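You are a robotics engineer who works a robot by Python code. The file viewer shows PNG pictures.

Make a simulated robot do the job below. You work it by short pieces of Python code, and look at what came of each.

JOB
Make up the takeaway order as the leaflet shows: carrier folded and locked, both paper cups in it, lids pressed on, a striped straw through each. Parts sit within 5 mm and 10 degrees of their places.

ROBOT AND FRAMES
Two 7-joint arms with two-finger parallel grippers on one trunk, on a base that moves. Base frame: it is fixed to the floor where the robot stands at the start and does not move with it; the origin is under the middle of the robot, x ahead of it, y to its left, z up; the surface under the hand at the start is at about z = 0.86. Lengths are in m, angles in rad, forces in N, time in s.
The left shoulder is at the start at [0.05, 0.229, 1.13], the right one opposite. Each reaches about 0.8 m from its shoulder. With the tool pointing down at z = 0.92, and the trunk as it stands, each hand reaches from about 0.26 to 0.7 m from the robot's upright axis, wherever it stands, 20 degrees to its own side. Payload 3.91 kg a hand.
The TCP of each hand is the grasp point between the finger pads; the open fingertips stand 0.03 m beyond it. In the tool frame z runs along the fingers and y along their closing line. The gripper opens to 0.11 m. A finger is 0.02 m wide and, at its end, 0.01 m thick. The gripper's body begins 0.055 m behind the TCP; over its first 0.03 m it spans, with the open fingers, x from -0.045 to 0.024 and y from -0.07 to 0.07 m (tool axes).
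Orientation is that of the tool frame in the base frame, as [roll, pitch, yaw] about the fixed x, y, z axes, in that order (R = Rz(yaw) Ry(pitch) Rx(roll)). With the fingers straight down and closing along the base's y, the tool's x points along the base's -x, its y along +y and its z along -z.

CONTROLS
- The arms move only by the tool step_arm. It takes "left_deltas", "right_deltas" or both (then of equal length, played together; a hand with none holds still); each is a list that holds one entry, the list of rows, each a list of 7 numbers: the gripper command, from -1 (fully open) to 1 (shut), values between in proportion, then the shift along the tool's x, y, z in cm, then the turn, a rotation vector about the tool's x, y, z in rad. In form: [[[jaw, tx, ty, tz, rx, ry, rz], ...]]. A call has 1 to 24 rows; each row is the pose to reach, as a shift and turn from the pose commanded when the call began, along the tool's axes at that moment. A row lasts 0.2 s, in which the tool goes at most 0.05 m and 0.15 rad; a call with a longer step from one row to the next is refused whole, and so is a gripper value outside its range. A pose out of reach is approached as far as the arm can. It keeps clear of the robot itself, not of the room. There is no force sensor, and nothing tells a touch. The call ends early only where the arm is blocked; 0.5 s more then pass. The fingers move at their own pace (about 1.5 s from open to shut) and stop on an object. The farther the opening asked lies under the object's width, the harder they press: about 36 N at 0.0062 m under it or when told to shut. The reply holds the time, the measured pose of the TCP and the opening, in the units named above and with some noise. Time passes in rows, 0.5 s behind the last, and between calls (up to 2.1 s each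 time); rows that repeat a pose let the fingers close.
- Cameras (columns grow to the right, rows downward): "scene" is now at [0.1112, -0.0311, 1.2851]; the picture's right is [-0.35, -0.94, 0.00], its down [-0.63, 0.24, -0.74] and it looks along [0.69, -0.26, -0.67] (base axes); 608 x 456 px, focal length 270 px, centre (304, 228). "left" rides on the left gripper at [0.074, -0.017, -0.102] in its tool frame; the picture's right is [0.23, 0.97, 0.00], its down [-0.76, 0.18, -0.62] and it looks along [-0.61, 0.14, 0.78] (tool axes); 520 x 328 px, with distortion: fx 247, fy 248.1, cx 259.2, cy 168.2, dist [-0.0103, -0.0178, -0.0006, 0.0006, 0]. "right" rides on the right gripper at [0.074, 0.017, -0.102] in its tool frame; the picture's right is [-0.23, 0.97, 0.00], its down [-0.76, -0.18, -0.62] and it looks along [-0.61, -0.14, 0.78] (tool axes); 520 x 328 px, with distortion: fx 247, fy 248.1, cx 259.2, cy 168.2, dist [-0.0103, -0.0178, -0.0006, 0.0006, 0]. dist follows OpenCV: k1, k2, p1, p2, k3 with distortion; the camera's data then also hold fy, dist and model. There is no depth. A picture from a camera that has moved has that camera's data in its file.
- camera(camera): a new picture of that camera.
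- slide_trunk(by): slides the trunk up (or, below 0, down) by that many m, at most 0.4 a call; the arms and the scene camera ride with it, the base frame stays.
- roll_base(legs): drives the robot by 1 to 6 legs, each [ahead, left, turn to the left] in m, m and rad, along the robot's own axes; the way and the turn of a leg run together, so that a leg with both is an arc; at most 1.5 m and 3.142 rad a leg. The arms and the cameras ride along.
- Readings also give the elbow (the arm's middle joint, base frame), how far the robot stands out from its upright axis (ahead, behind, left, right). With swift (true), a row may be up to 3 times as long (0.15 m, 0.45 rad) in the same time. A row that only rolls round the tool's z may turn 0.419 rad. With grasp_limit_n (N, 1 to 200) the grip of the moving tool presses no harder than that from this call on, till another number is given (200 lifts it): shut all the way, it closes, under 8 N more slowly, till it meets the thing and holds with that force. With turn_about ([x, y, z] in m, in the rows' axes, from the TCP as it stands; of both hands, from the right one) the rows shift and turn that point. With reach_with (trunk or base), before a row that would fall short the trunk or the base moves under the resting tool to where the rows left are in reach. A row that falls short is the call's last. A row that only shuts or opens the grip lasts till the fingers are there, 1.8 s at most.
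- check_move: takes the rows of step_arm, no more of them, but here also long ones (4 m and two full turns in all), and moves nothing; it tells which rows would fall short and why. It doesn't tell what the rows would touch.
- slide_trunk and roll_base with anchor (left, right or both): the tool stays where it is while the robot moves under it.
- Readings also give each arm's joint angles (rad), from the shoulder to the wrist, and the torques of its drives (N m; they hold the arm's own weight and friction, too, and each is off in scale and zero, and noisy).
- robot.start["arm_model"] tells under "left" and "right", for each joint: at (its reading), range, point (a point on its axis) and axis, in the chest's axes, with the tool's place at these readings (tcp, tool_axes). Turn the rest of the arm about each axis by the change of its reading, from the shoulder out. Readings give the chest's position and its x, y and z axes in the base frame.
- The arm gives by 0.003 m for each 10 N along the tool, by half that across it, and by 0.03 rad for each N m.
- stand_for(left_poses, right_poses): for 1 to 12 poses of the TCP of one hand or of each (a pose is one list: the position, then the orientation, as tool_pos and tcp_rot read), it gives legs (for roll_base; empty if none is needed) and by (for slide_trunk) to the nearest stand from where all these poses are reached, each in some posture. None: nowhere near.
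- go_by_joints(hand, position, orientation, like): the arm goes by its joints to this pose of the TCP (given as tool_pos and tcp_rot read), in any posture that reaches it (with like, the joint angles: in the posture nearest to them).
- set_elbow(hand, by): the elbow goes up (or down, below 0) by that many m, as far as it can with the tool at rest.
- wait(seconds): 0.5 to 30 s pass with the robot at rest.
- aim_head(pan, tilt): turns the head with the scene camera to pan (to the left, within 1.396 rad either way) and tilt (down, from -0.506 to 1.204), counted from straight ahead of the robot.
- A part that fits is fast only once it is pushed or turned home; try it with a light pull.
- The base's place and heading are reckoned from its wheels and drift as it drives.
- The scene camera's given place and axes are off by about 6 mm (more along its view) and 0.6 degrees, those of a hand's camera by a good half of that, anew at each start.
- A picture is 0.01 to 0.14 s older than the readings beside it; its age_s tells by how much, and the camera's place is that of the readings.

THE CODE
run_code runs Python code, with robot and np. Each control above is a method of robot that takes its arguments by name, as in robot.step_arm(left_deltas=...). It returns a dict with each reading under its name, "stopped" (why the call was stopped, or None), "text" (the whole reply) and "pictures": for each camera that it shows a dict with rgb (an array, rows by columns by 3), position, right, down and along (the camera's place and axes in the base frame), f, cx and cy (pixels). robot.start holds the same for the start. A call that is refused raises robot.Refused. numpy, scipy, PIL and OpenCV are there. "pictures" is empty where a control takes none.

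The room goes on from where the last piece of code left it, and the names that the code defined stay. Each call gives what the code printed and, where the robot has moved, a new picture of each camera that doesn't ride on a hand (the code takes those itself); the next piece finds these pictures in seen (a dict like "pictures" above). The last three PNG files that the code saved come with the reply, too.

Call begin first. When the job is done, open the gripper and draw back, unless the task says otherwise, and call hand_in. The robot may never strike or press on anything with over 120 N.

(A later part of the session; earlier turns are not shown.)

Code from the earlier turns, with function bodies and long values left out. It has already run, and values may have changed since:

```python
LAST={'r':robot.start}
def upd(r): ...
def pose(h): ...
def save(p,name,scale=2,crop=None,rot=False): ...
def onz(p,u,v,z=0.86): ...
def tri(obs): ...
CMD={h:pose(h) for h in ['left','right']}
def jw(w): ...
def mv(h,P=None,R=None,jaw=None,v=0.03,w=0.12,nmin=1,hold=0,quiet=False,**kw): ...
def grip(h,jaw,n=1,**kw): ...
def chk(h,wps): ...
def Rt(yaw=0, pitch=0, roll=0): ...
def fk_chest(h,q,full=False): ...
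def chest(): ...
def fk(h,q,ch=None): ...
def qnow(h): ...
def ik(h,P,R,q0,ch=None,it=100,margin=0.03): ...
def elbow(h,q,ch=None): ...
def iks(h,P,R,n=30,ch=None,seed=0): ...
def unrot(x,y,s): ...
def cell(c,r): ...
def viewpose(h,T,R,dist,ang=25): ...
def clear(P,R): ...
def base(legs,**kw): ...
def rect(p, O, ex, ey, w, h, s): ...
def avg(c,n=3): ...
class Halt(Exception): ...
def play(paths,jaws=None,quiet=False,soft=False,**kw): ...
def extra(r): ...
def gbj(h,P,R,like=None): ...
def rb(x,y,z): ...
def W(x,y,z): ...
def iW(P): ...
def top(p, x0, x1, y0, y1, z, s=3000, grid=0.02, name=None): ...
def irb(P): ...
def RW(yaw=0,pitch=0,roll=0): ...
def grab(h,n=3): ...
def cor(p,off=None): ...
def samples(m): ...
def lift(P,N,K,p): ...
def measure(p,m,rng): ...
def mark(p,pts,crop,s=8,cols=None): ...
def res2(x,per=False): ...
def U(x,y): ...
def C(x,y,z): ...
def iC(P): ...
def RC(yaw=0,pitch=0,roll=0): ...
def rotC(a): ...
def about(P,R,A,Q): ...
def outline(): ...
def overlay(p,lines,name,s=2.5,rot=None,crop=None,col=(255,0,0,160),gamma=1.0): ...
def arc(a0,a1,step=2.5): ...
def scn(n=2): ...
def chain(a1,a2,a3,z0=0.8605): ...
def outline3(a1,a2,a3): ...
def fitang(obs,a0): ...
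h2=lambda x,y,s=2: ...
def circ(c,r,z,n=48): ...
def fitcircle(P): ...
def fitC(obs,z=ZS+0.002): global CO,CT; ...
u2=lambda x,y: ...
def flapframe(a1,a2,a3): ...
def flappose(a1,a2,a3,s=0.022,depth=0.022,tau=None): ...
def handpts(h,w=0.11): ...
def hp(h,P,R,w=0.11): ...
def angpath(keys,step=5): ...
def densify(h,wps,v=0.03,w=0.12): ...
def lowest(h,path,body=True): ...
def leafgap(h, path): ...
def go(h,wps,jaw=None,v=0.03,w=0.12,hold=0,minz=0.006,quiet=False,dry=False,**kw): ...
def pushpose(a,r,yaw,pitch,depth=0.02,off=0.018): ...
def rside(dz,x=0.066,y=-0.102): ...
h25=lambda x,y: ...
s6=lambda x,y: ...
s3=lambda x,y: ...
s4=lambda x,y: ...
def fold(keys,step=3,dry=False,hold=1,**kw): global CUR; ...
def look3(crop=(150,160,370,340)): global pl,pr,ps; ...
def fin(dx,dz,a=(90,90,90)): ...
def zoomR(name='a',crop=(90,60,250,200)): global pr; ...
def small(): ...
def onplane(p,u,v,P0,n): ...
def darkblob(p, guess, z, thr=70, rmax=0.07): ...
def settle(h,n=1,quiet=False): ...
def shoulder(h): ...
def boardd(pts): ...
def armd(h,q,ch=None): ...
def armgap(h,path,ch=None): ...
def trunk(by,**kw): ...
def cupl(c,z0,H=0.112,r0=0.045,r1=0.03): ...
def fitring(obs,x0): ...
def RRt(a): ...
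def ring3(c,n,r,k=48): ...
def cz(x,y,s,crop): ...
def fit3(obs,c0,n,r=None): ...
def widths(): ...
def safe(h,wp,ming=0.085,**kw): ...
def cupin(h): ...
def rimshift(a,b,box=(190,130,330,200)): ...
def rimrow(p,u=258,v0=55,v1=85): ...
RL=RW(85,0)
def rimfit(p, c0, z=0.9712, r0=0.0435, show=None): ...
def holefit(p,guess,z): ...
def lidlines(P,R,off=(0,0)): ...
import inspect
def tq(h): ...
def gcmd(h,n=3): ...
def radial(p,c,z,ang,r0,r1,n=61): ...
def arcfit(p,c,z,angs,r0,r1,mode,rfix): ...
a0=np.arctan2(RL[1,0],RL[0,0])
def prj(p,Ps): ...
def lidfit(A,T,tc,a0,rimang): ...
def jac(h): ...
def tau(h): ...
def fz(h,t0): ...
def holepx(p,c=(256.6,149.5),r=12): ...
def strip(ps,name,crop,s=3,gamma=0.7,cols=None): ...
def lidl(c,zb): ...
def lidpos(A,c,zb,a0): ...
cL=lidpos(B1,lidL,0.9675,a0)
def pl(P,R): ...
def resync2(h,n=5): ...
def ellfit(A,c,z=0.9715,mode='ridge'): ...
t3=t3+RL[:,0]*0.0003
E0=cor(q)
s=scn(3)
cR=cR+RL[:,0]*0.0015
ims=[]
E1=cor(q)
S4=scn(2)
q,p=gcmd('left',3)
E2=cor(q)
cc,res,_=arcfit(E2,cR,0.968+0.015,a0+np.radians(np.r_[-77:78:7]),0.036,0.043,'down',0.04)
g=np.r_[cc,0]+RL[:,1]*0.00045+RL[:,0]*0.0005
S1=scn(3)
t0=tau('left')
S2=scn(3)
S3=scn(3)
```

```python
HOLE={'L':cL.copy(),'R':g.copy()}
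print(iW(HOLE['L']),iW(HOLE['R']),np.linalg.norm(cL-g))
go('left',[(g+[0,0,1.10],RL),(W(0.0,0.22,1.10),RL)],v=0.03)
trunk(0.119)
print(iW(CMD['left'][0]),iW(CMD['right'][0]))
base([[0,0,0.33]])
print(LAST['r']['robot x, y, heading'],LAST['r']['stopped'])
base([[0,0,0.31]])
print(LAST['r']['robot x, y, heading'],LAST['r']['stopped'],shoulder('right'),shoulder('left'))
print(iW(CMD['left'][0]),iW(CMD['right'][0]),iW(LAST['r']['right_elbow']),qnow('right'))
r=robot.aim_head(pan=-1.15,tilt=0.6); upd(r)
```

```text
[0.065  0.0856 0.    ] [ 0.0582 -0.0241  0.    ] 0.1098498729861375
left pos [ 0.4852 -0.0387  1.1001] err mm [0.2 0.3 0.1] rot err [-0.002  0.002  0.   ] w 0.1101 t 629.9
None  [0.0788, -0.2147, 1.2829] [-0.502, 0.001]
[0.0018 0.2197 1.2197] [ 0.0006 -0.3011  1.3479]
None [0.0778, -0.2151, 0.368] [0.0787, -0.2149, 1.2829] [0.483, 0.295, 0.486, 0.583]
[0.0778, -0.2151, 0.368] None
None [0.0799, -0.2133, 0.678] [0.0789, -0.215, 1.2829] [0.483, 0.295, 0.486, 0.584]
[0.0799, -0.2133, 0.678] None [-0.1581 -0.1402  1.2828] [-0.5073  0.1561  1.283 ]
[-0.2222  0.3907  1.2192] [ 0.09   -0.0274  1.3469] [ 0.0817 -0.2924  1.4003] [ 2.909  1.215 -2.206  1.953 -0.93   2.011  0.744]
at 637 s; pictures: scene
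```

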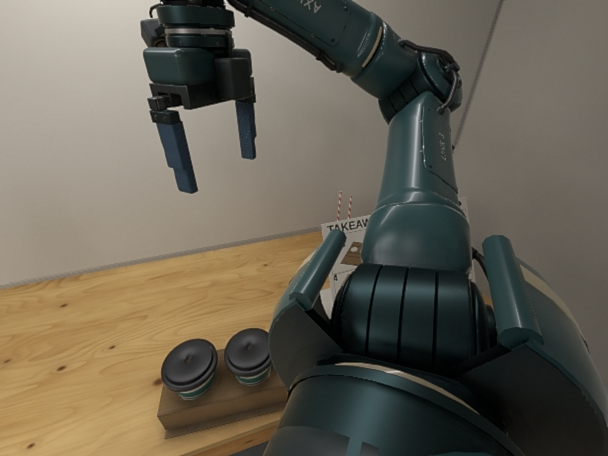

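```python
print([np.round(j['range'],2) for j in robot.start['arm_model']['right']['joints']] if 'joints' in robot.start['arm_model']['right'] else robot.start['arm_model']['right'])
SA=W(0.442,-0.403,1.035); SB=W(0.47,-0.373,1.035)
r=iks('right',SA,RW(-24,40,180),n=30)
print(type(r),r[:2])
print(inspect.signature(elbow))
```

```text
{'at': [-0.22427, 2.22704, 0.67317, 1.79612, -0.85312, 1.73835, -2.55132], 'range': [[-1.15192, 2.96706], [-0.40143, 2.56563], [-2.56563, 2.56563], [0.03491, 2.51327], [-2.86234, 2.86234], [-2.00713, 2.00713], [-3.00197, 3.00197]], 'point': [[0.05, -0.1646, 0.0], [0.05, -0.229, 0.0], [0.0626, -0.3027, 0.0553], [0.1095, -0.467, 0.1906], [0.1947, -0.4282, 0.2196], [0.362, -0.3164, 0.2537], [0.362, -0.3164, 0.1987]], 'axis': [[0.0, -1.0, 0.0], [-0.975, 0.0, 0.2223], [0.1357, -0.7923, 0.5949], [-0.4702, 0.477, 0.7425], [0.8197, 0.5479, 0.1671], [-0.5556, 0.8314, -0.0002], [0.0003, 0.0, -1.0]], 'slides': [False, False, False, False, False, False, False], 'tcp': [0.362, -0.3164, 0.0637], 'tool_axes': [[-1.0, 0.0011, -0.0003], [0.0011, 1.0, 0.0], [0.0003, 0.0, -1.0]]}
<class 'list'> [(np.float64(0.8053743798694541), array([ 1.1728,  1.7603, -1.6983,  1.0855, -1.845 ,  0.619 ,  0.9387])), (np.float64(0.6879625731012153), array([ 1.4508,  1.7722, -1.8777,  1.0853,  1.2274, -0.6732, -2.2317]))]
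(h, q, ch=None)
at 637 s; pictures: none, as the robot has not moved
```

```python
VP1=(W(0.33,-0.33,1.22),RW(-24,50,180))
for P,R in [VP1,(SA,RW(-24,40,180)),(SB,RW(-24,40,180))]:
    r=iks('right',P,R,n=24)
    for m,q in r[:5]:
        print(round(m,2),np.round(q,2),np.round(iW(elbow('right',q)),3),np.round(armd('right',q),3))
    print()
mid=(W(0.22,-0.15,1.30),RW(10,25,180))
print(chk('right',[mid,VP1]))
print(safe('right',[mid,VP1],dry=True))
```

```text
0.6 [ 2.11  0.25  1.62  1.92  2.03  0.77 -1.32] [ 0.08  -0.009  1.433] 0.227
0.6 [ 1.7   0.27  1.43  1.92 -0.98 -1.12  2.07] [0.108 0.016 1.323] 0.225
0.6 [ 2.05  0.25  1.6   1.92 -1.1  -0.82  1.85] [ 0.085 -0.003  1.419] 0.227
0.52 [ 2.45  0.3   1.77  1.92  2.01  0.46 -1.57] [ 0.047 -0.066  1.504] 0.227
0.47 [ 1.15  0.4   1.22  1.92 -0.7  -1.54  2.44] [ 0.114 -0.034  1.176] 0.166

0.81 [ 1.17  1.76 -1.7   1.09 -1.84  0.62  0.94] [ 0.053 -0.367  1.296] 0.1
0.69 [ 1.45  1.77 -1.88  1.09  1.23 -0.67 -2.23] [ 0.048 -0.372  1.282] 0.096
0.54 [ 1.7   0.82  2.03  1.09 -1.33 -0.59  2.21] [ 0.152 -0.143  1.3  ] 0.112
0.53 [ 1.72  0.83  2.04  1.08  1.79  0.58 -0.93] [ 0.152 -0.145  1.303] 0.113
0.45 [ 1.07  0.69  1.63  1.09 -0.75 -1.02  2.55] [ 0.132 -0.127  1.174] 0.06

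0.92 [ 0.89  1.65 -1.4   0.97 -1.81  0.65  0.93] [ 0.078 -0.341  1.288] 0.108
0.78 [ 1.34  1.65 -1.78  0.97  1.27 -0.68 -2.23] [ 0.075 -0.344  1.28 ] 0.105
0.54 [ 1.62  0.78  2.02  0.97  1.71  0.59 -0.71] [ 0.152 -0.131  1.285] 0.119
0.51 [ 1.66  0.8   2.06  0.97 -1.48 -0.55  2.42] [ 0.152 -0.135  1.292] 0.121
0.5 [-0.28  1.21  0.58  0.97  0.73 -1.01 -2.5 ] [ 0.058 -0.338  1.182] 0.065

right hand would fall short: row 1, 2 (row 1: joint 1, 6 at its end (1 is at the shoulder); short by 0.174 m and 0.768 rad; another posture of the arm reaches the last pose; with reach_with the robot looks for a place from which the rows are in reach)
CHECK right right hand would fall short: row 1, 2, 3, 4, 5, 6, 7, 8, 9, 10, 11, 12, 13, 14, 15 (row 1: joint 1, 6 at its end (1 is at the shoulder); short by 0.015 m and 0.07 rad; another posture of the arm reaches the last pose; with reach_with the robot looks for a place from which the rows are in reach) 15 low 0.359 leaflet 0.104
gap now 0.316 [ 2.909  1.215 -2.206  1.955 -0.93   2.011  0.744]
None
at 637 s; pictures: scene
```

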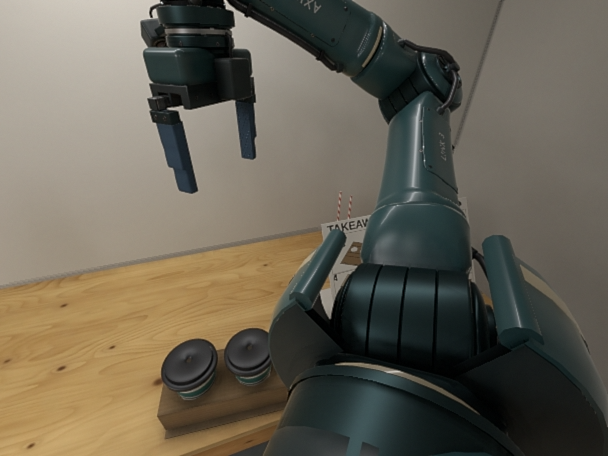

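```python
VP1=(W(0.385,-0.37,1.22),RW(-24,45,180))
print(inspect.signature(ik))
for q0 in [[1.17,1.76,-1.7,1.09,-1.84,0.62,0.94],[1.8,1.76,-1.9,1.3,-1.84,0.62,0.94],[2.2,1.6,-2.2,1.3,-1.84,0.62,0.94]]:
    r=ik('right',*VP1,np.array(q0))
    print(r)
```

```text
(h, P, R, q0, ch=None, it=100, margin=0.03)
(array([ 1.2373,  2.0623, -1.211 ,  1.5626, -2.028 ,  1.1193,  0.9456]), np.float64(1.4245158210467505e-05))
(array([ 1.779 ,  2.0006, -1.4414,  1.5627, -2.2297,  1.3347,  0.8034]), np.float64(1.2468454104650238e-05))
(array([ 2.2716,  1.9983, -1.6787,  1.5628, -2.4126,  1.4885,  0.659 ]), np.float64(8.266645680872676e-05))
at 637 s; pictures: none, as the robot has not moved
```

```python
qa=np.array(qnow('right')); qb=ik('right',*VP1,np.array([1.5,2.0,-1.3,1.5,-2.1,1.2,0.9]))[0]
print(qb)
mn=1
for s in np.linspace(0,1,9):
    q=qa+(qb-qa)*s; P,R=fk('right',q)[:2]
    d=armd('right',q); mn=min(mn,d)
    print(np.round(iW(P),3),np.round(iW(elbow('right',q)),3),round(d,3))
if mn>0.14:
    gbj('right',*VP1,like=list(map(float,qb)))
    print(qnow('right'),iW(LAST['r']['right_elbow']))
    grip('right',jw(0.05),1,grasp_limit_n=200)
    resync2('right',4)
    q,p=gcmd('right',3); F0=cor(q)
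    save(F0,'r.png',2.5)
```

```text
[ 1.4794  2.0264 -1.3061  1.5625 -2.1206  1.224   0.883 ]
[ 0.09  -0.027  1.349] [ 0.085 -0.294  1.4  ] 0.316
[ 0.133 -0.009  1.324] [ 0.098 -0.295  1.366] 0.28
[ 0.18  -0.005  1.296] [ 0.101 -0.303  1.333] 0.249
[ 0.231 -0.019  1.266] [ 0.095 -0.317  1.304] 0.228
[ 0.28  -0.055  1.234] [ 0.082 -0.336  1.282] 0.219
[ 0.325 -0.112  1.207] [ 0.062 -0.358  1.27 ] 0.213
[ 0.359 -0.189  1.19 ] [ 0.038 -0.38   1.268] 0.209
[ 0.379 -0.278  1.192] [ 0.011 -0.4    1.278] 0.212
[ 0.385 -0.37   1.22 ] [-0.016 -0.415  1.299] 0.227
None 
right pos [ 0.7498 -0.6918  1.2207] err mm [-0.5 -0.1  0.7] rot err [-0.     0.002  0.003] w 0.1099 t 640.2
[ 1.407  2.032 -1.267  1.555 -2.089  1.201  0.89 ]
[ 1.407  2.032 -1.267  1.555 -2.089  1.201  0.89 ] [-0.0184 -0.4128  1.3053]
right pos [ 0.7497 -0.6918  1.2209] err mm [-0.6 -0.1  0.9] rot err [-0.     0.002  0.003] w 0.0501 t 641.3
resync right [ 0.2  0.1 -0.1] [-0.0012 -0.0014 -0.0008] sd [1.4 1.2 0.8]
at 644 s; pictures: scene, r.png
```

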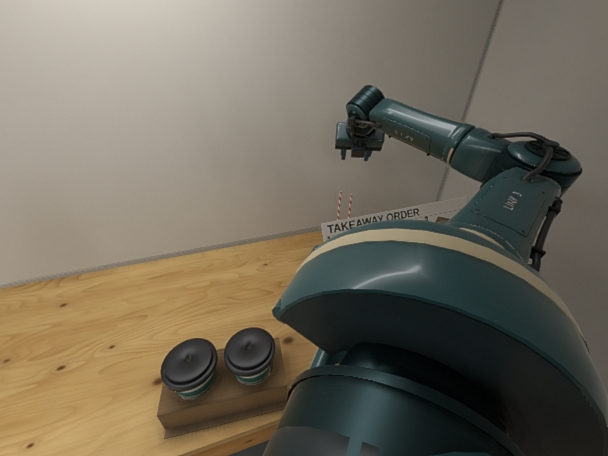

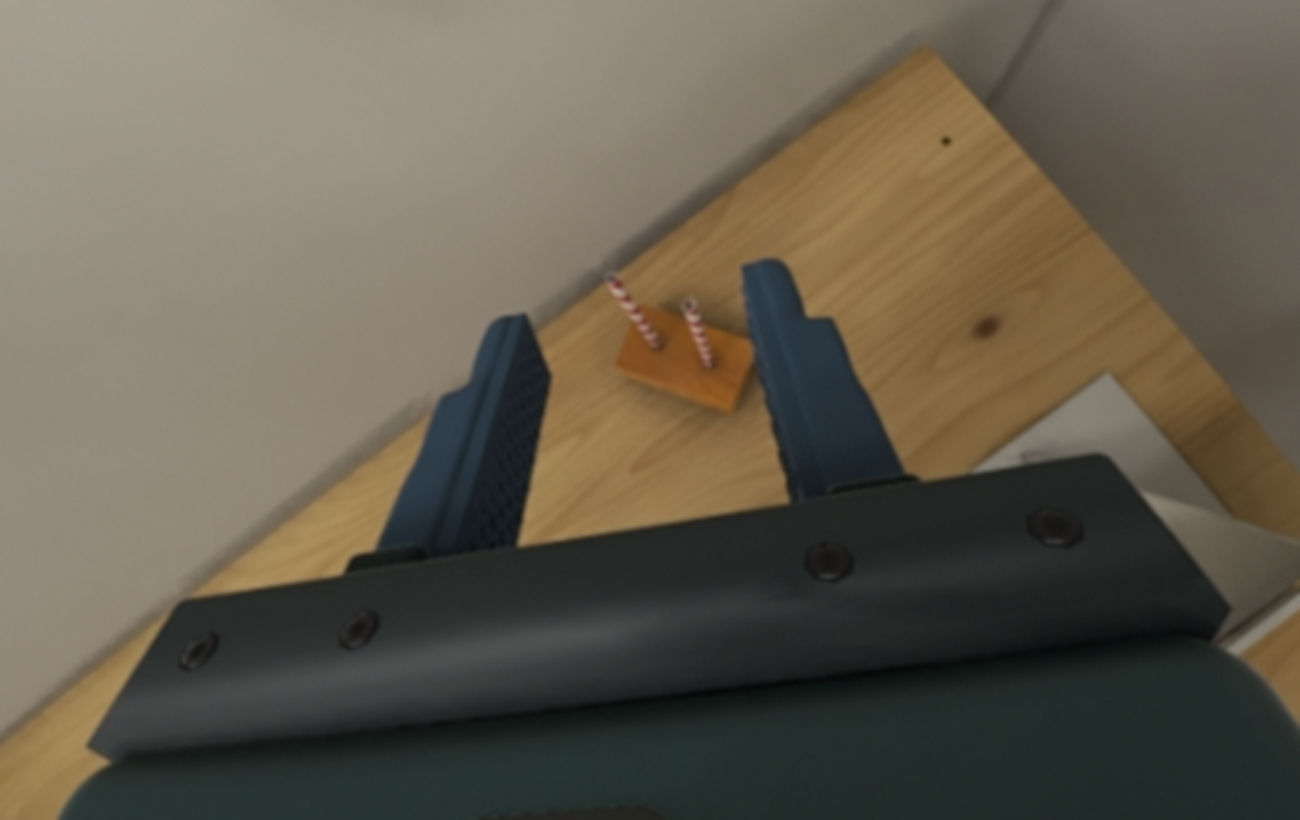

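```python
for nm,(u,v),z in [('A top',(690,303),1.062),('A foot',(708,364),0.909),('B top',(611,277),1.062),('B foot',(657,345),0.909),('wall',(600,283),0.858),('wall2',(920,50),0.858)]:
    print(nm,iW(onz(F0,u/2.5-0.5,v/2.5-0.5,z)))
VP2=(W(0.385,-0.345,1.11),RW(-24,45,180))
safe('right',[VP2],v=0.02,hold=3)
q,p=gcmd('right',3); F1=cor(q)
save(F1,'r.png',5,crop=(190,20,350,180))
save(F0,'r0.png',8,crop=(220,90,320,180))
print(qnow('right'),iW(LAST['r']['right_elbow']))
```

```text
A top [ 0.443  -0.4036  1.062 ]
A foot [ 0.4443 -0.4023  0.909 ]
B top [ 0.4759 -0.3802  1.062 ]
B foot [ 0.4769 -0.3801  0.909 ]
wall [ 0.5616 -0.3702  0.858 ]
wall2 [ 0.5654 -0.6837  0.858 ]
right pos [ 0.7545 -0.6641  1.1093] err mm [-0.6  3.  -0.7] rot err [0.009 0.005 0.004] w 0.0501 t 645.9
gap now 0.134 [ 1.353  1.998 -1.573  1.625 -2.222  0.96   1.211]
[ 1.353  1.998 -1.573  1.625 -2.222  0.96   1.211] [-0.0076 -0.4062  1.3033]
at 646 s; pictures: scene, r.png, r0.png
```

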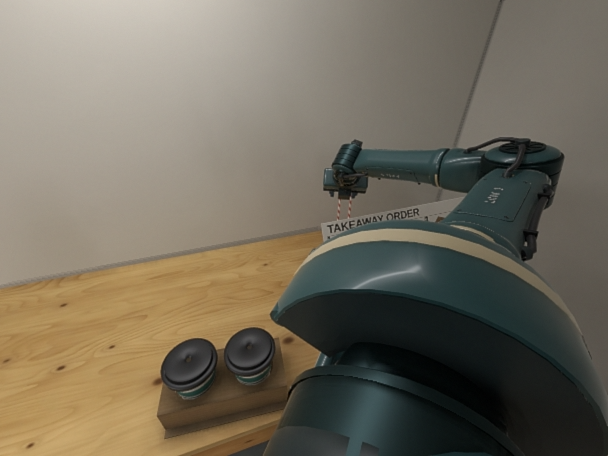

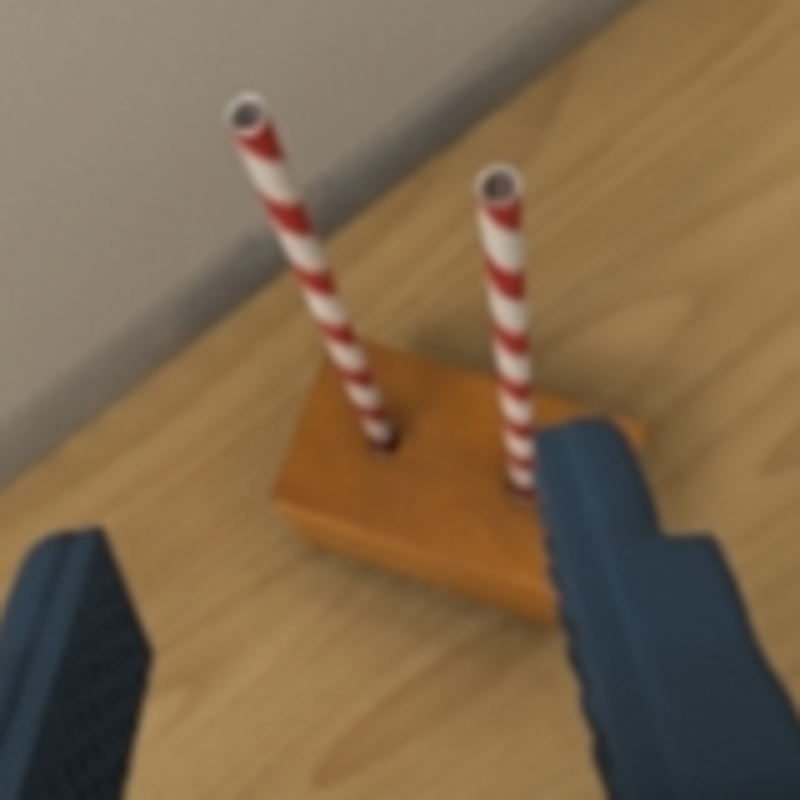

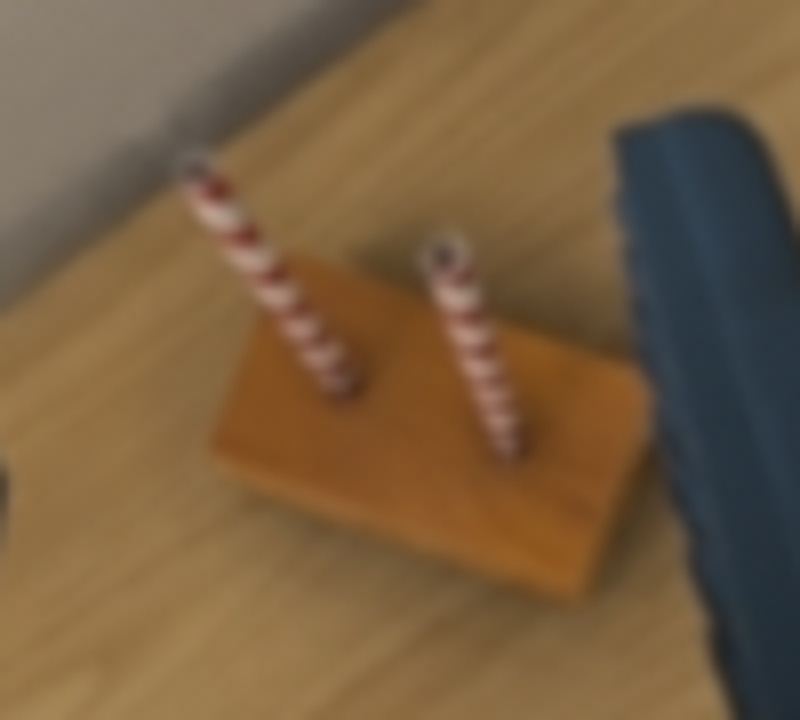

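```python
def px(u,v,s,crop): return (u/s+crop[0]-0.5, v/s+crop[1]-0.5)
c0_=(220,90); c1_=(190,20)
res={}
for nm,a,b in [('At',(444,257),(498,186)),('Bt',(194,168),(246,115)),('Af',(511,447),(522,484)),('Bf',(343,383),(383,438))]:
    r=tri([(F0,*px(*a,8,c0_)),(F1,*px(*b,5,c1_))])
    print(nm,r if not isinstance(r,tuple) else (iW(r[0]),r[1]), iW(onz(F1,*px(*b,5,c1_),1.062 if nm[1]=='t' else 0.909)))
    res[nm]=r
```

```text
At (array([ 0.4413, -0.4022,  1.066 ]), [array([0., 0.]), array([-0., -0.])]) [ 0.4432 -0.4033  1.062 ]
Bt (array([ 0.4752, -0.38  ,  1.0633]), [array([ 0.1, -0. ]), array([-0.2,  0. ])]) [ 0.476  -0.3803  1.062 ]
Af (array([ 0.4385, -0.4014,  0.9348]), [array([-0.2, -0.1]), array([0.3, 0.1])]) [ 0.4457 -0.4052  0.909 ]
Bf (array([ 0.472 , -0.3806,  0.9271]), [array([0.2, 0. ]), array([-0.2, -0. ])]) [ 0.4784 -0.3823  0.909 ]
at 646 s; pictures: none, as the robot has not moved
```

```python
RG=RW(-33,40,180)
GA=W(0.442,-0.403,1.040)
pre=GA-RG[:,2]*0.055
grip('right',jw(0.022),1)
safe('right',[(pre+[0,0,0.02],RG),(pre,RG)],v=0.015,hold=2)
resync2('right',3)
q,p=gcmd('right',3); F2=cor(q)
overlay(F2,[np.array([W(0.442,-0.403,z) for z in np.linspace(0.909,1.063,8)]),np.array([W(0.4755,-0.380,z) for z in np.linspace(0.909,1.063,8)])],'r',5,crop=(180,50,340,210),col=(0,0,255,200))
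print(qnow('right'),iW(LAST['r']['right_elbow']))
```

```text
right pos [ 0.7545 -0.6642  1.1093] err mm [-0.6  2.9 -0.7] rot err [0.01  0.005 0.004] w 0.0222 t 646.7
right pos [ 0.7743 -0.7073  1.0814] err mm [-0.3  3.1 -0.7] rot err [0.01  0.005 0.008] w 0.0222 t 648.4
gap now 0.129 [ 1.321  1.869 -1.602  1.333 -2.077  0.955  1.164]
resync right [-0.2 -0.2  0.2] [-0.0002  0.0008 -0.0013] sd [0.4 0.7 0.2]
[ 1.365  1.871 -1.627  1.335 -2.1    0.965  1.173] [ 0.0268 -0.3899  1.2921]
at 650 s; pictures: scene, r.png
```

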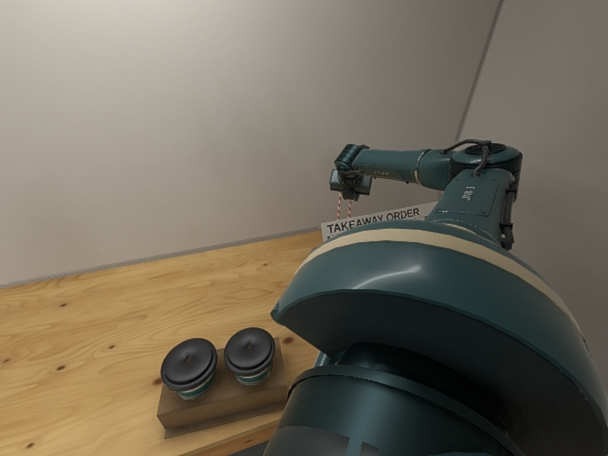

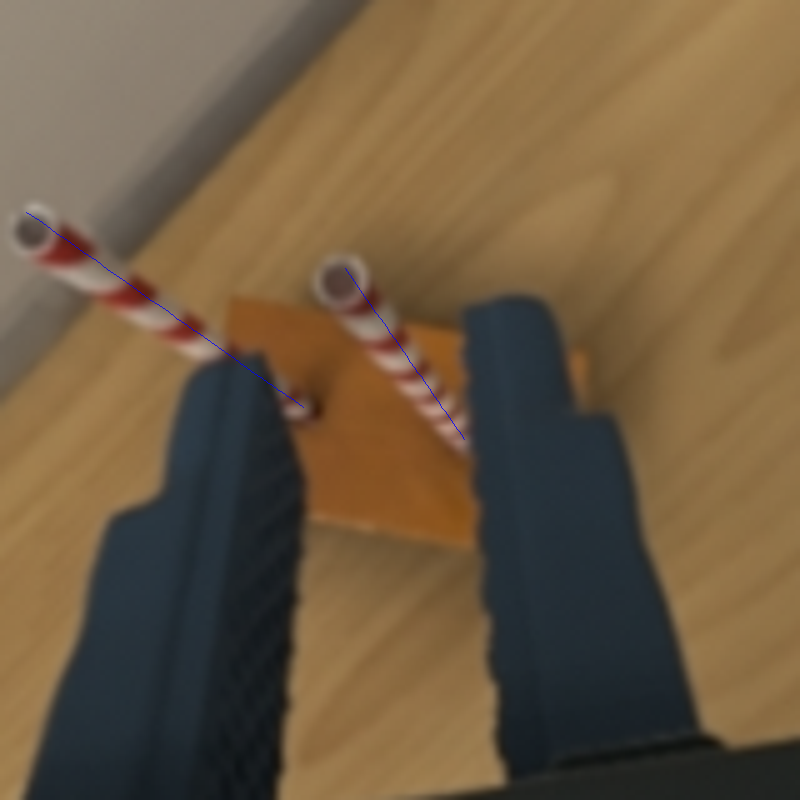

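```python
c2_=(180,50)
for nm,a,b,c in [('At',(444,257),(498,186),(341,282)),('Bt',(194,168),(246,115),(33,232))]:
    r=tri([(F0,*px(*a,8,c0_)),(F1,*px(*b,5,c1_)),(F2,*px(*c,5,c2_))])
    print(nm,iW(r[0]),r[1], iW(onz(F2,*px(*c,5,c2_),1.060)))
    res[nm]=r[0]
P_,R_=CMD['right']
for t in [(0.01,0.011,0.03),(0.01,-0.011,0.03),(-0.01,-0.011,0.03),(0.01,0,0.03),(0,0,0)]:
    print(t,(prj(F2,[P_+R_@np.array(t)])[0]+0.5-np.array(c2_))*5)
print(R_.T@(res['At']-P_))
```

```text
At [ 0.4402 -0.4016  1.0681] [array([-0. ,  0.5]), array([0.1, 0. ]), array([-0.3, -1.1])] [ 0.4422 -0.4017  1.06  ]
Bt [ 0.4733 -0.3796  1.0653] [array([0.3, 0.9]), array([0. , 0.6]), array([-1.1, -2.2])] [ 0.4748 -0.3785  1.06  ]
(0.01, 0.011, 0.03) [450.3206 312.3903]
(0.01, -0.011, 0.03) [265.0097 352.7845]
(-0.01, -0.011, 0.03) [311.7042 492.3588]
(0.01, 0, 0.03) [356.6376 332.7957]
(0, 0, 0) [374.4078 559.0564]
[ 0.0162 -0.0005  0.0322]
at 650 s; pictures: none, as the robot has not moved
```

```python
GA=W(0.4412,-0.4018,1.040)-RG[:,1]*0.0005
safe('right',[(GA-RG[:,2]*0.03,RG),(GA,RG)],v=0.006,hold=3)
q,p=gcmd('right',3); F3=cor(q)
save(F3,'r.png',5,crop=c2_+(340,210))
P_,R_=CMD['right']
for t in [(0,0,0),tuple(R_.T@np.array([0,0,0.025]))]:
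    print(t,(prj(F3,[P_+R_@np.array(t)])[0]+0.5-np.array(c2_))*5)
s=scn(3); save(s,'s.png',8,crop=(300,130,400,240))
```

```text
right pos [ 0.8018 -0.7323  1.0402] err mm [2.  0.9 0.2] rot err [ 0.001 -0.009 -0.003] w 0.0222 t 652.7
gap now 0.102 [ 1.321  1.737 -1.752  1.091 -1.998  0.777  1.138]
(0, 0, 0) [374.4078 559.0564]
(np.float64(0.016069690242163485), np.float64(1.9679694718354968e-18), np.float64(-0.019151111077974455)) [323.7805 548.2931]
at 653 s; pictures: scene, r.png, s.png
```

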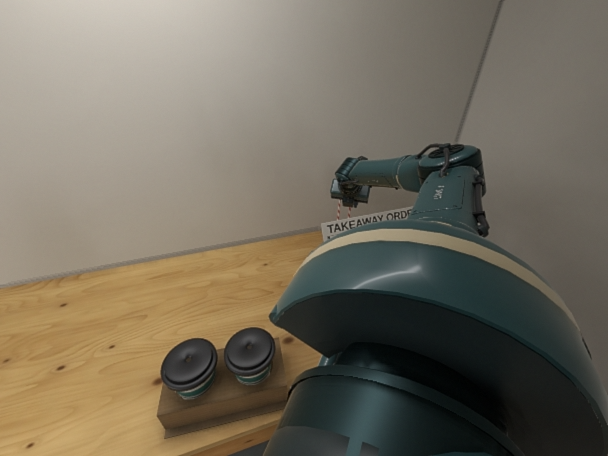

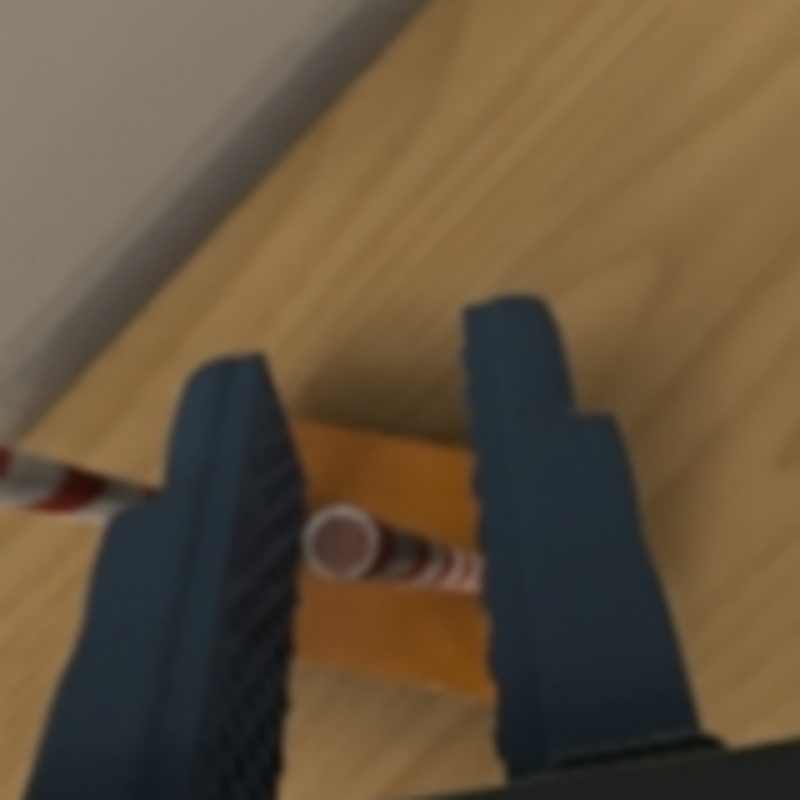

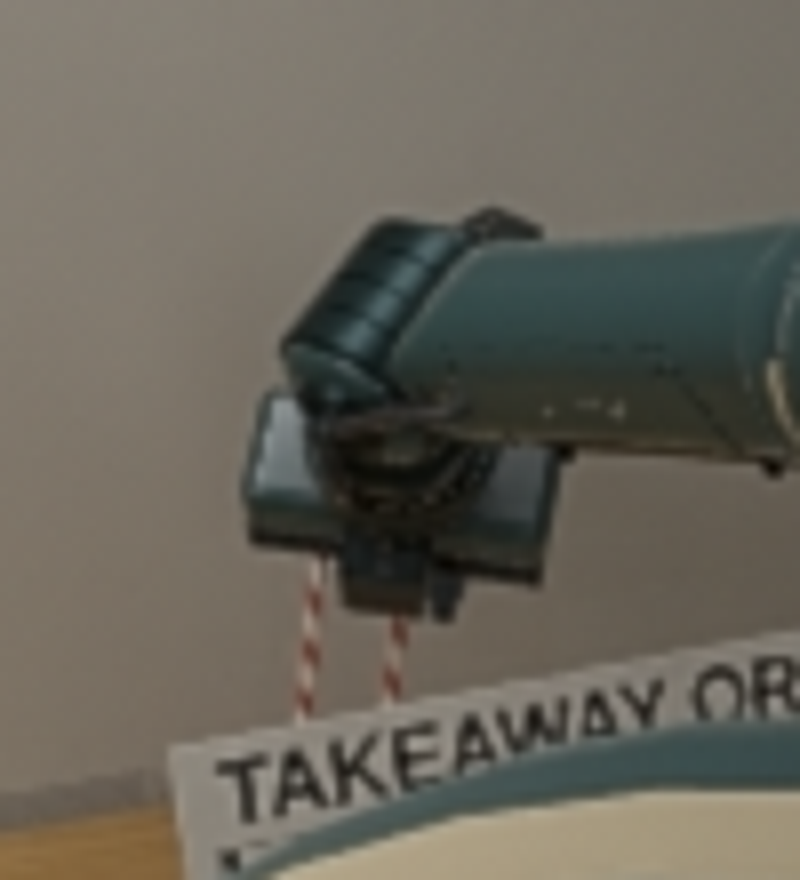

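```python
GA=GA+RG[:,1]*0.0007
mv('right',GA,RG,v=0.003,hold=1)
grip('right',jw(0.010),2,grasp_limit_n=6)
grip('right',jw(0.003),4,grasp_limit_n=6)
q,p=gcmd('right',2); F4=cor(q)
t0=tau('right')
safe('right',[(GA+[0,0,0.015],RG)],v=0.003,hold=2)
print(fz('right',t0))
q,p=gcmd('right',2); F5=cor(q)
strip([F3,F4,F5],'st.png',(190,90,330,210),4,gamma=0.8)
```

```text
right pos [ 0.8    -0.7329  1.04  ] err mm [0.7 0.8 0. ] rot err [ 0.001 -0.009 -0.003] w 0.0222 t 653.2
right pos [ 0.7998 -0.733   1.0399] err mm [ 0.5  0.7 -0.1] rot err [ 0.001 -0.009 -0.003] w 0.0103 t 654.4
right pos [ 0.7998 -0.733   1.04  ] err mm [0.5 0.7 0. ] rot err [ 0.001 -0.009 -0.003] w 0.0058 t 655.8
right pos [ 0.8    -0.7327  1.0546] err mm [ 0.7  1.  -0.4] rot err [ 0.001 -0.009 -0.003] w 0.0058 t 657.3
gap now 0.113 [ 1.33   1.758 -1.705  1.108 -2.005  0.817  1.105]
(array([-0. ,  0.4,  0.6]), array([ 0.28, -0.13,  0.13,  0.13,  0.01, -0.09, -0.02]))
at 657 s; pictures: scene, st.png
```

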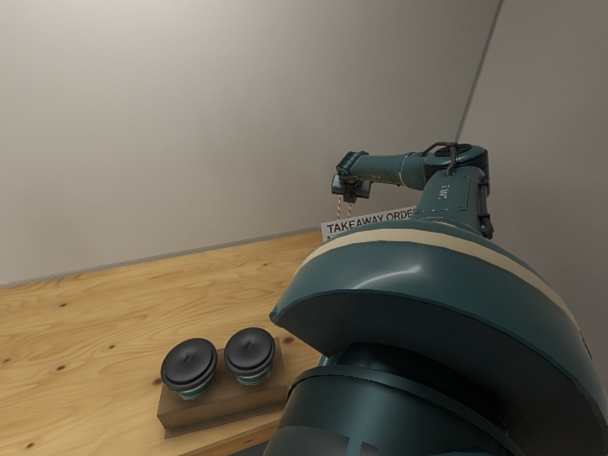

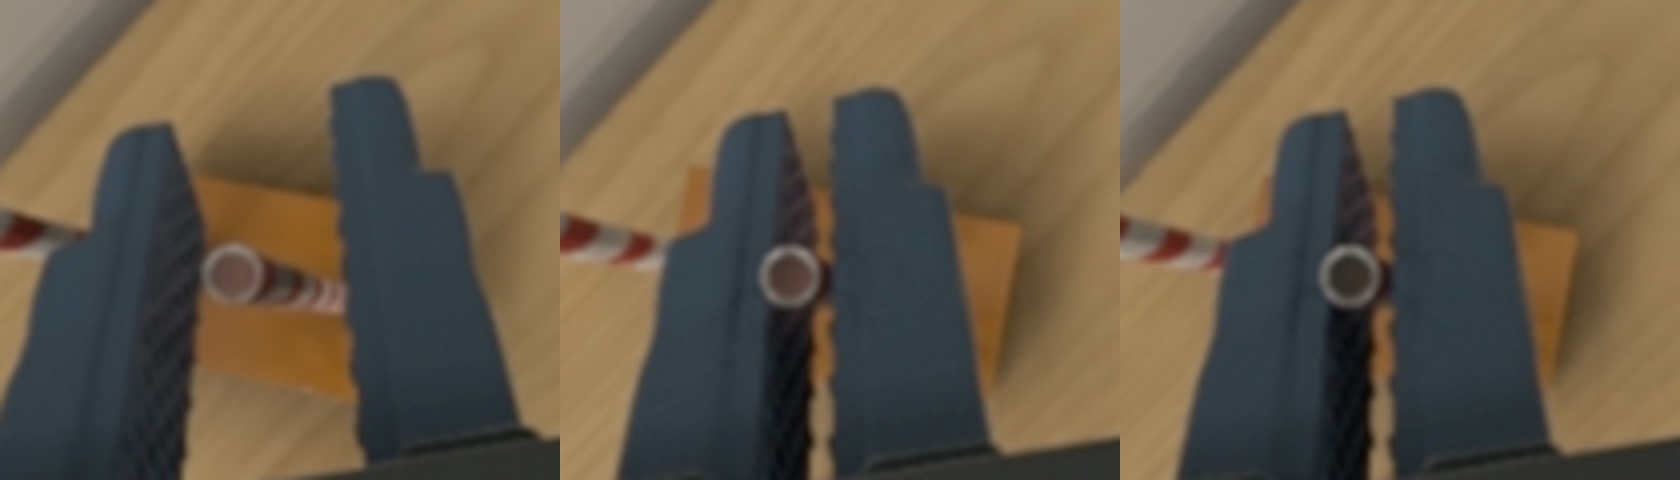

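```python
safe('right',[(GA+[0,0,0.035],RG)],v=0.004,hold=1)
q,p=gcmd('right',2); F6=cor(q)
safe('right',[(GA+[0,0,0.07],RG)],v=0.005,hold=1)
q,p=gcmd('right',2); F7=cor(q)
safe('right',[(GA+[0,0,0.12],RG),(W(0.40,-0.385,1.27),RG)],v=0.015,hold=2)
q,p=gcmd('right',2); F8=cor(q)
strip([F6,F7,F8],'st.png',(190,70,330,210),4,gamma=0.8)
s=scn(3); save(s,'s.png',6,crop=(280,70,420,240))
```

```text
right pos [ 0.7991 -0.7325  1.0751] err mm [-0.2  1.2  0.1] rot err [ 0.002 -0.01  -0.001] w 0.0058 t 658.7
gap now 0.127 [ 1.342  1.778 -1.642  1.131 -2.018  0.876  1.07 ]
right pos [ 0.7989 -0.7326  1.1094] err mm [-0.4  1.1 -0.6] rot err [ 0.001 -0.009 -0.001] w 0.0058 t 660.4
gap now 0.152 [ 1.356  1.805 -1.532  1.148 -2.032  0.974  1.   ]
right pos [ 0.7608 -0.7088  1.2694] err mm [-1.4  0.5 -0.6] rot err [ 0.001 -0.009 -0.001] w 0.0058 t 663.3
gap now 0.246 [ 1.471  1.854 -1.058  1.318 -2.18   1.501  0.806]
at 663 s; pictures: scene, st.png, s.png
```

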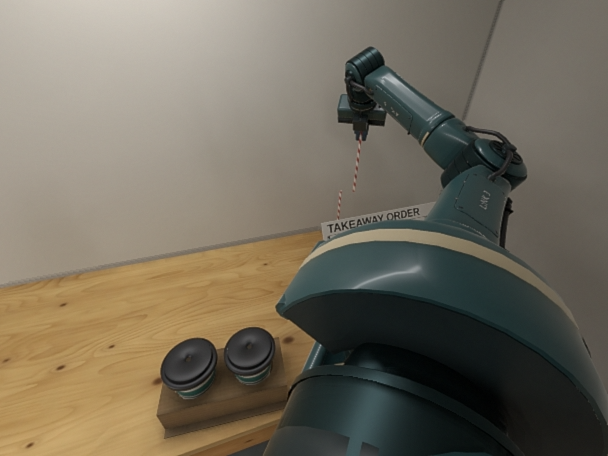

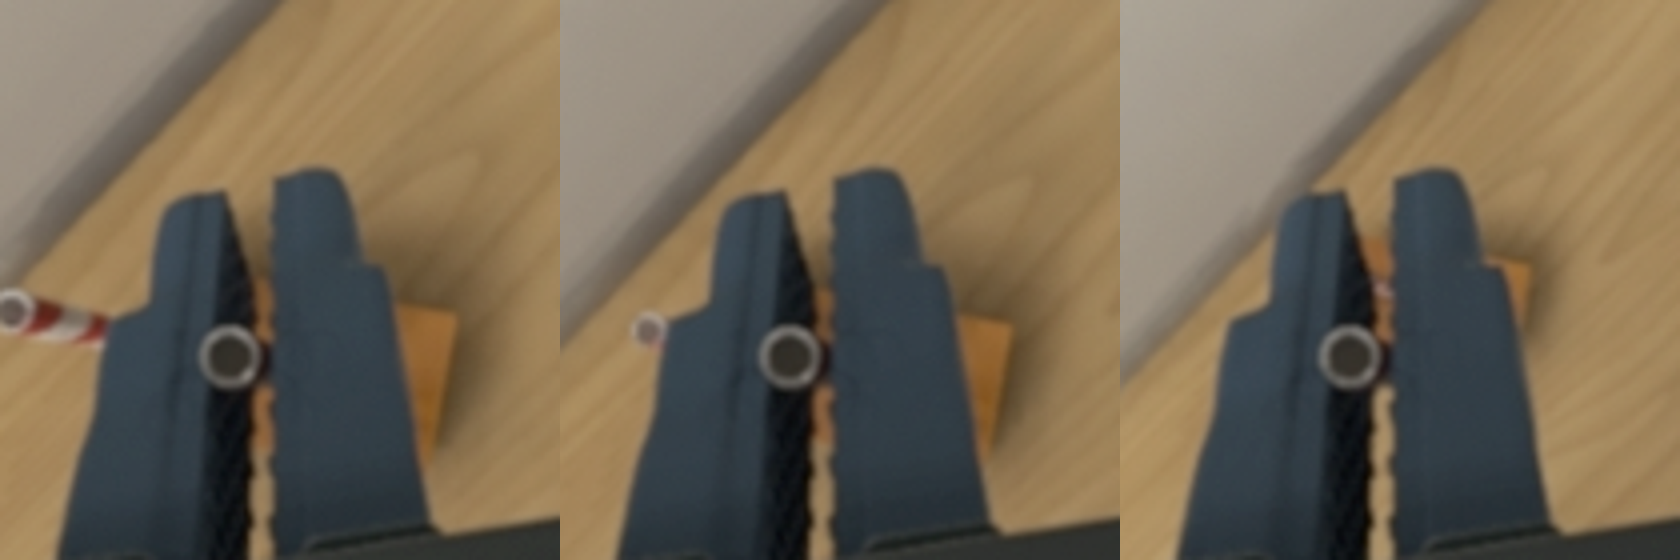

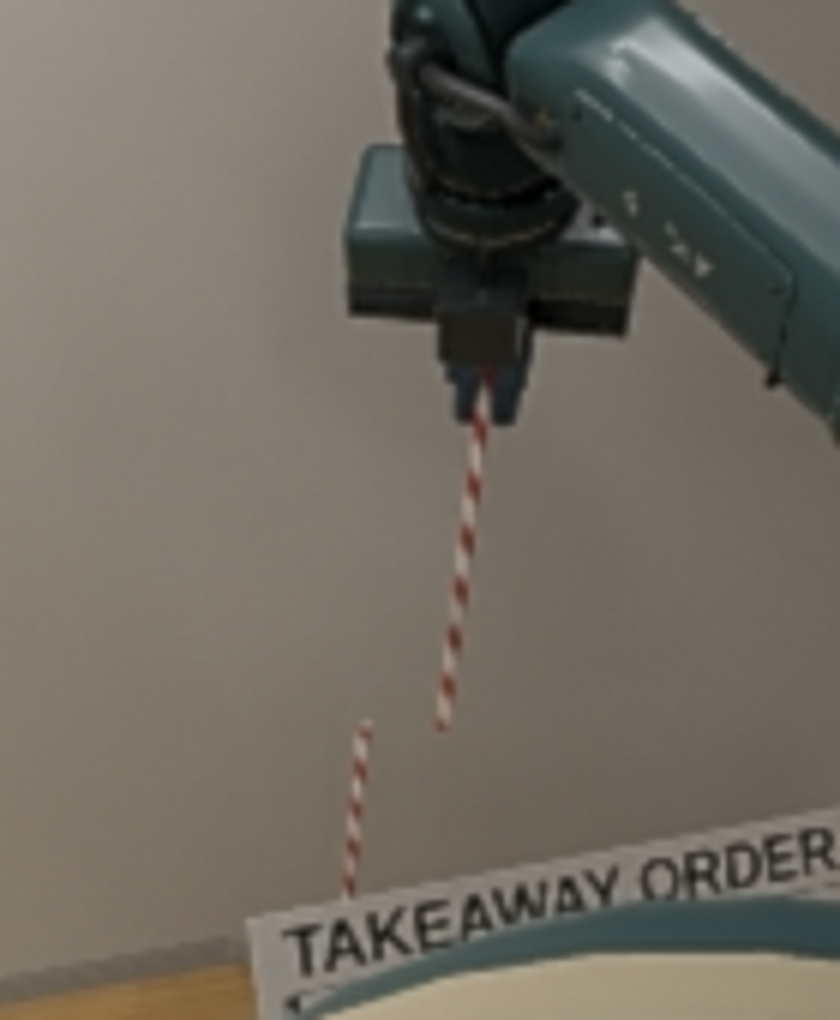

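```python
wp=[(W(0.39,-0.15,1.26),RW(-5,40,180)),(W(0.30,0.0,1.24),RW(20,40,180))]
print(chk('right',wp))
safe('right',wp,v=0.025,hold=1)
base([[0,0,-0.64]],anchor='right')
print(LAST['r']['robot x, y, heading'],LAST['r']['stopped'],shoulder('right'),shoulder('left'))
print(iW(CMD['left'][0]),iW(CMD['right'][0]),iW(LAST['r']['right_elbow']),qnow('right'))
r=robot.aim_head(pan=0.0,tilt=0.7); upd(r)
```

```text
every row is in reach
right pos [ 0.7351 -0.3117  1.2398] err mm [-2.4  0.5 -0.2] rot err [ 0.003 -0.006  0.004] w 0.0058 t 667.5
gap now 0.213 [ 1.353  1.522 -1.005  1.977 -2.014  1.477  0.922]
None [0.0793, -0.2138, 0.037] [0.0784, -0.214, 1.2761] [0.681, 0.295, 0.486, 0.414]
[0.0793, -0.2138, 0.037] None [-0.266  -0.2415  1.2761] [-0.3679  0.2051  1.2761]
[-0.0003  0.2217  1.2183] [ 0.2985 -0.0022  1.239 ] [ 0.0417 -0.2882  1.2749] [ 1.541  0.428 -1.161  1.347 -2.162  1.417  0.707]
at 675 s; pictures: scene
```

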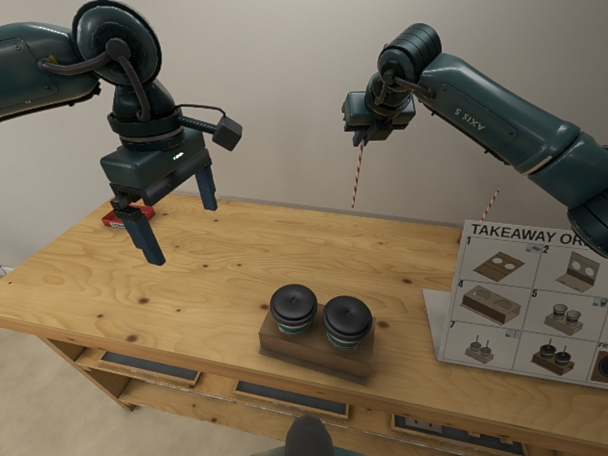

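```python
HLw=iW(HOLE['L']); HRw=iW(HOLE['R'])
def lview(Hw,yaw,d=0.075,h=0.045,pitch=82):
    u=np.array([np.cos(np.radians(yaw)),np.sin(np.radians(yaw))])
    return (W(Hw[0]-d*u[0],Hw[1]-d*u[1],0.985+h),RW(yaw,pitch,180))
v1=lview(HLw,-90); v2=lview(HLw,-20)
wp=[(W(0.05,0.25,1.12),RW(-92,45,180)),v1]
print(chk('left',wp+[lview(HLw,-55),v2]))
RI=RW(70,40,180)
wr=[(W(0.17,0.07,1.22),RW(45,40,180)),(W(HLw[0],HLw[1],1.19),RI)]
print(chk('right',wr+[(W(HLw[0],HLw[1],1.04),RI)]))
```

```text
every row is in reach
every row is in reach
at 675 s; pictures: scene
```

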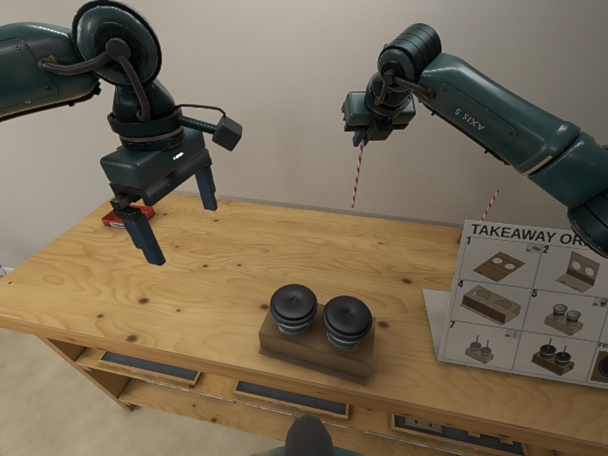

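```python
go('left',wp,v=0.025,hold=1)
safe('right',wr,v=0.02,hold=2)
resync2('right',3); resync2('left',3)
q,p=gcmd('left',3); K0=cor(q)
q,p=gcmd('right',3); K0r=cor(q)
save(K0,'l.png',2.5); save(K0r,'r.png',2.5)
print(qnow('left'),iW(LAST['r']['left_elbow']))
```

```text
left pos [ 0.5384 -0.1113  1.0327] err mm [ 1.  -1.5  2.7] rot err [-0.005  0.001  0.002] w 0.1101 t 678.1
right pos [ 0.5212 -0.1831  1.1915] err mm [-1.9  0.3  1.5] rot err [-0.004  0.001 -0.001] w 0.0058 t 681.6
gap now 0.221 [ 1.358  0.494 -1.136  2.    -1.909  1.319  0.442]
resync right [ 0.4 -0.1 -0.4] [ 0.0018  0.0006 -0.0002] sd [1.  0.9 0.5]
resync left [-0.1 -0.2 -0.2] [ 0.0013  0.0006 -0.0007] sd [0.6 0.6 0.6]
[ 0.918  0.712 -1.237  1.323 -0.511  1.19  -1.754] [-0.2158  0.4344  1.1337]
at 685 s; pictures: scene, l.png, r.png
```

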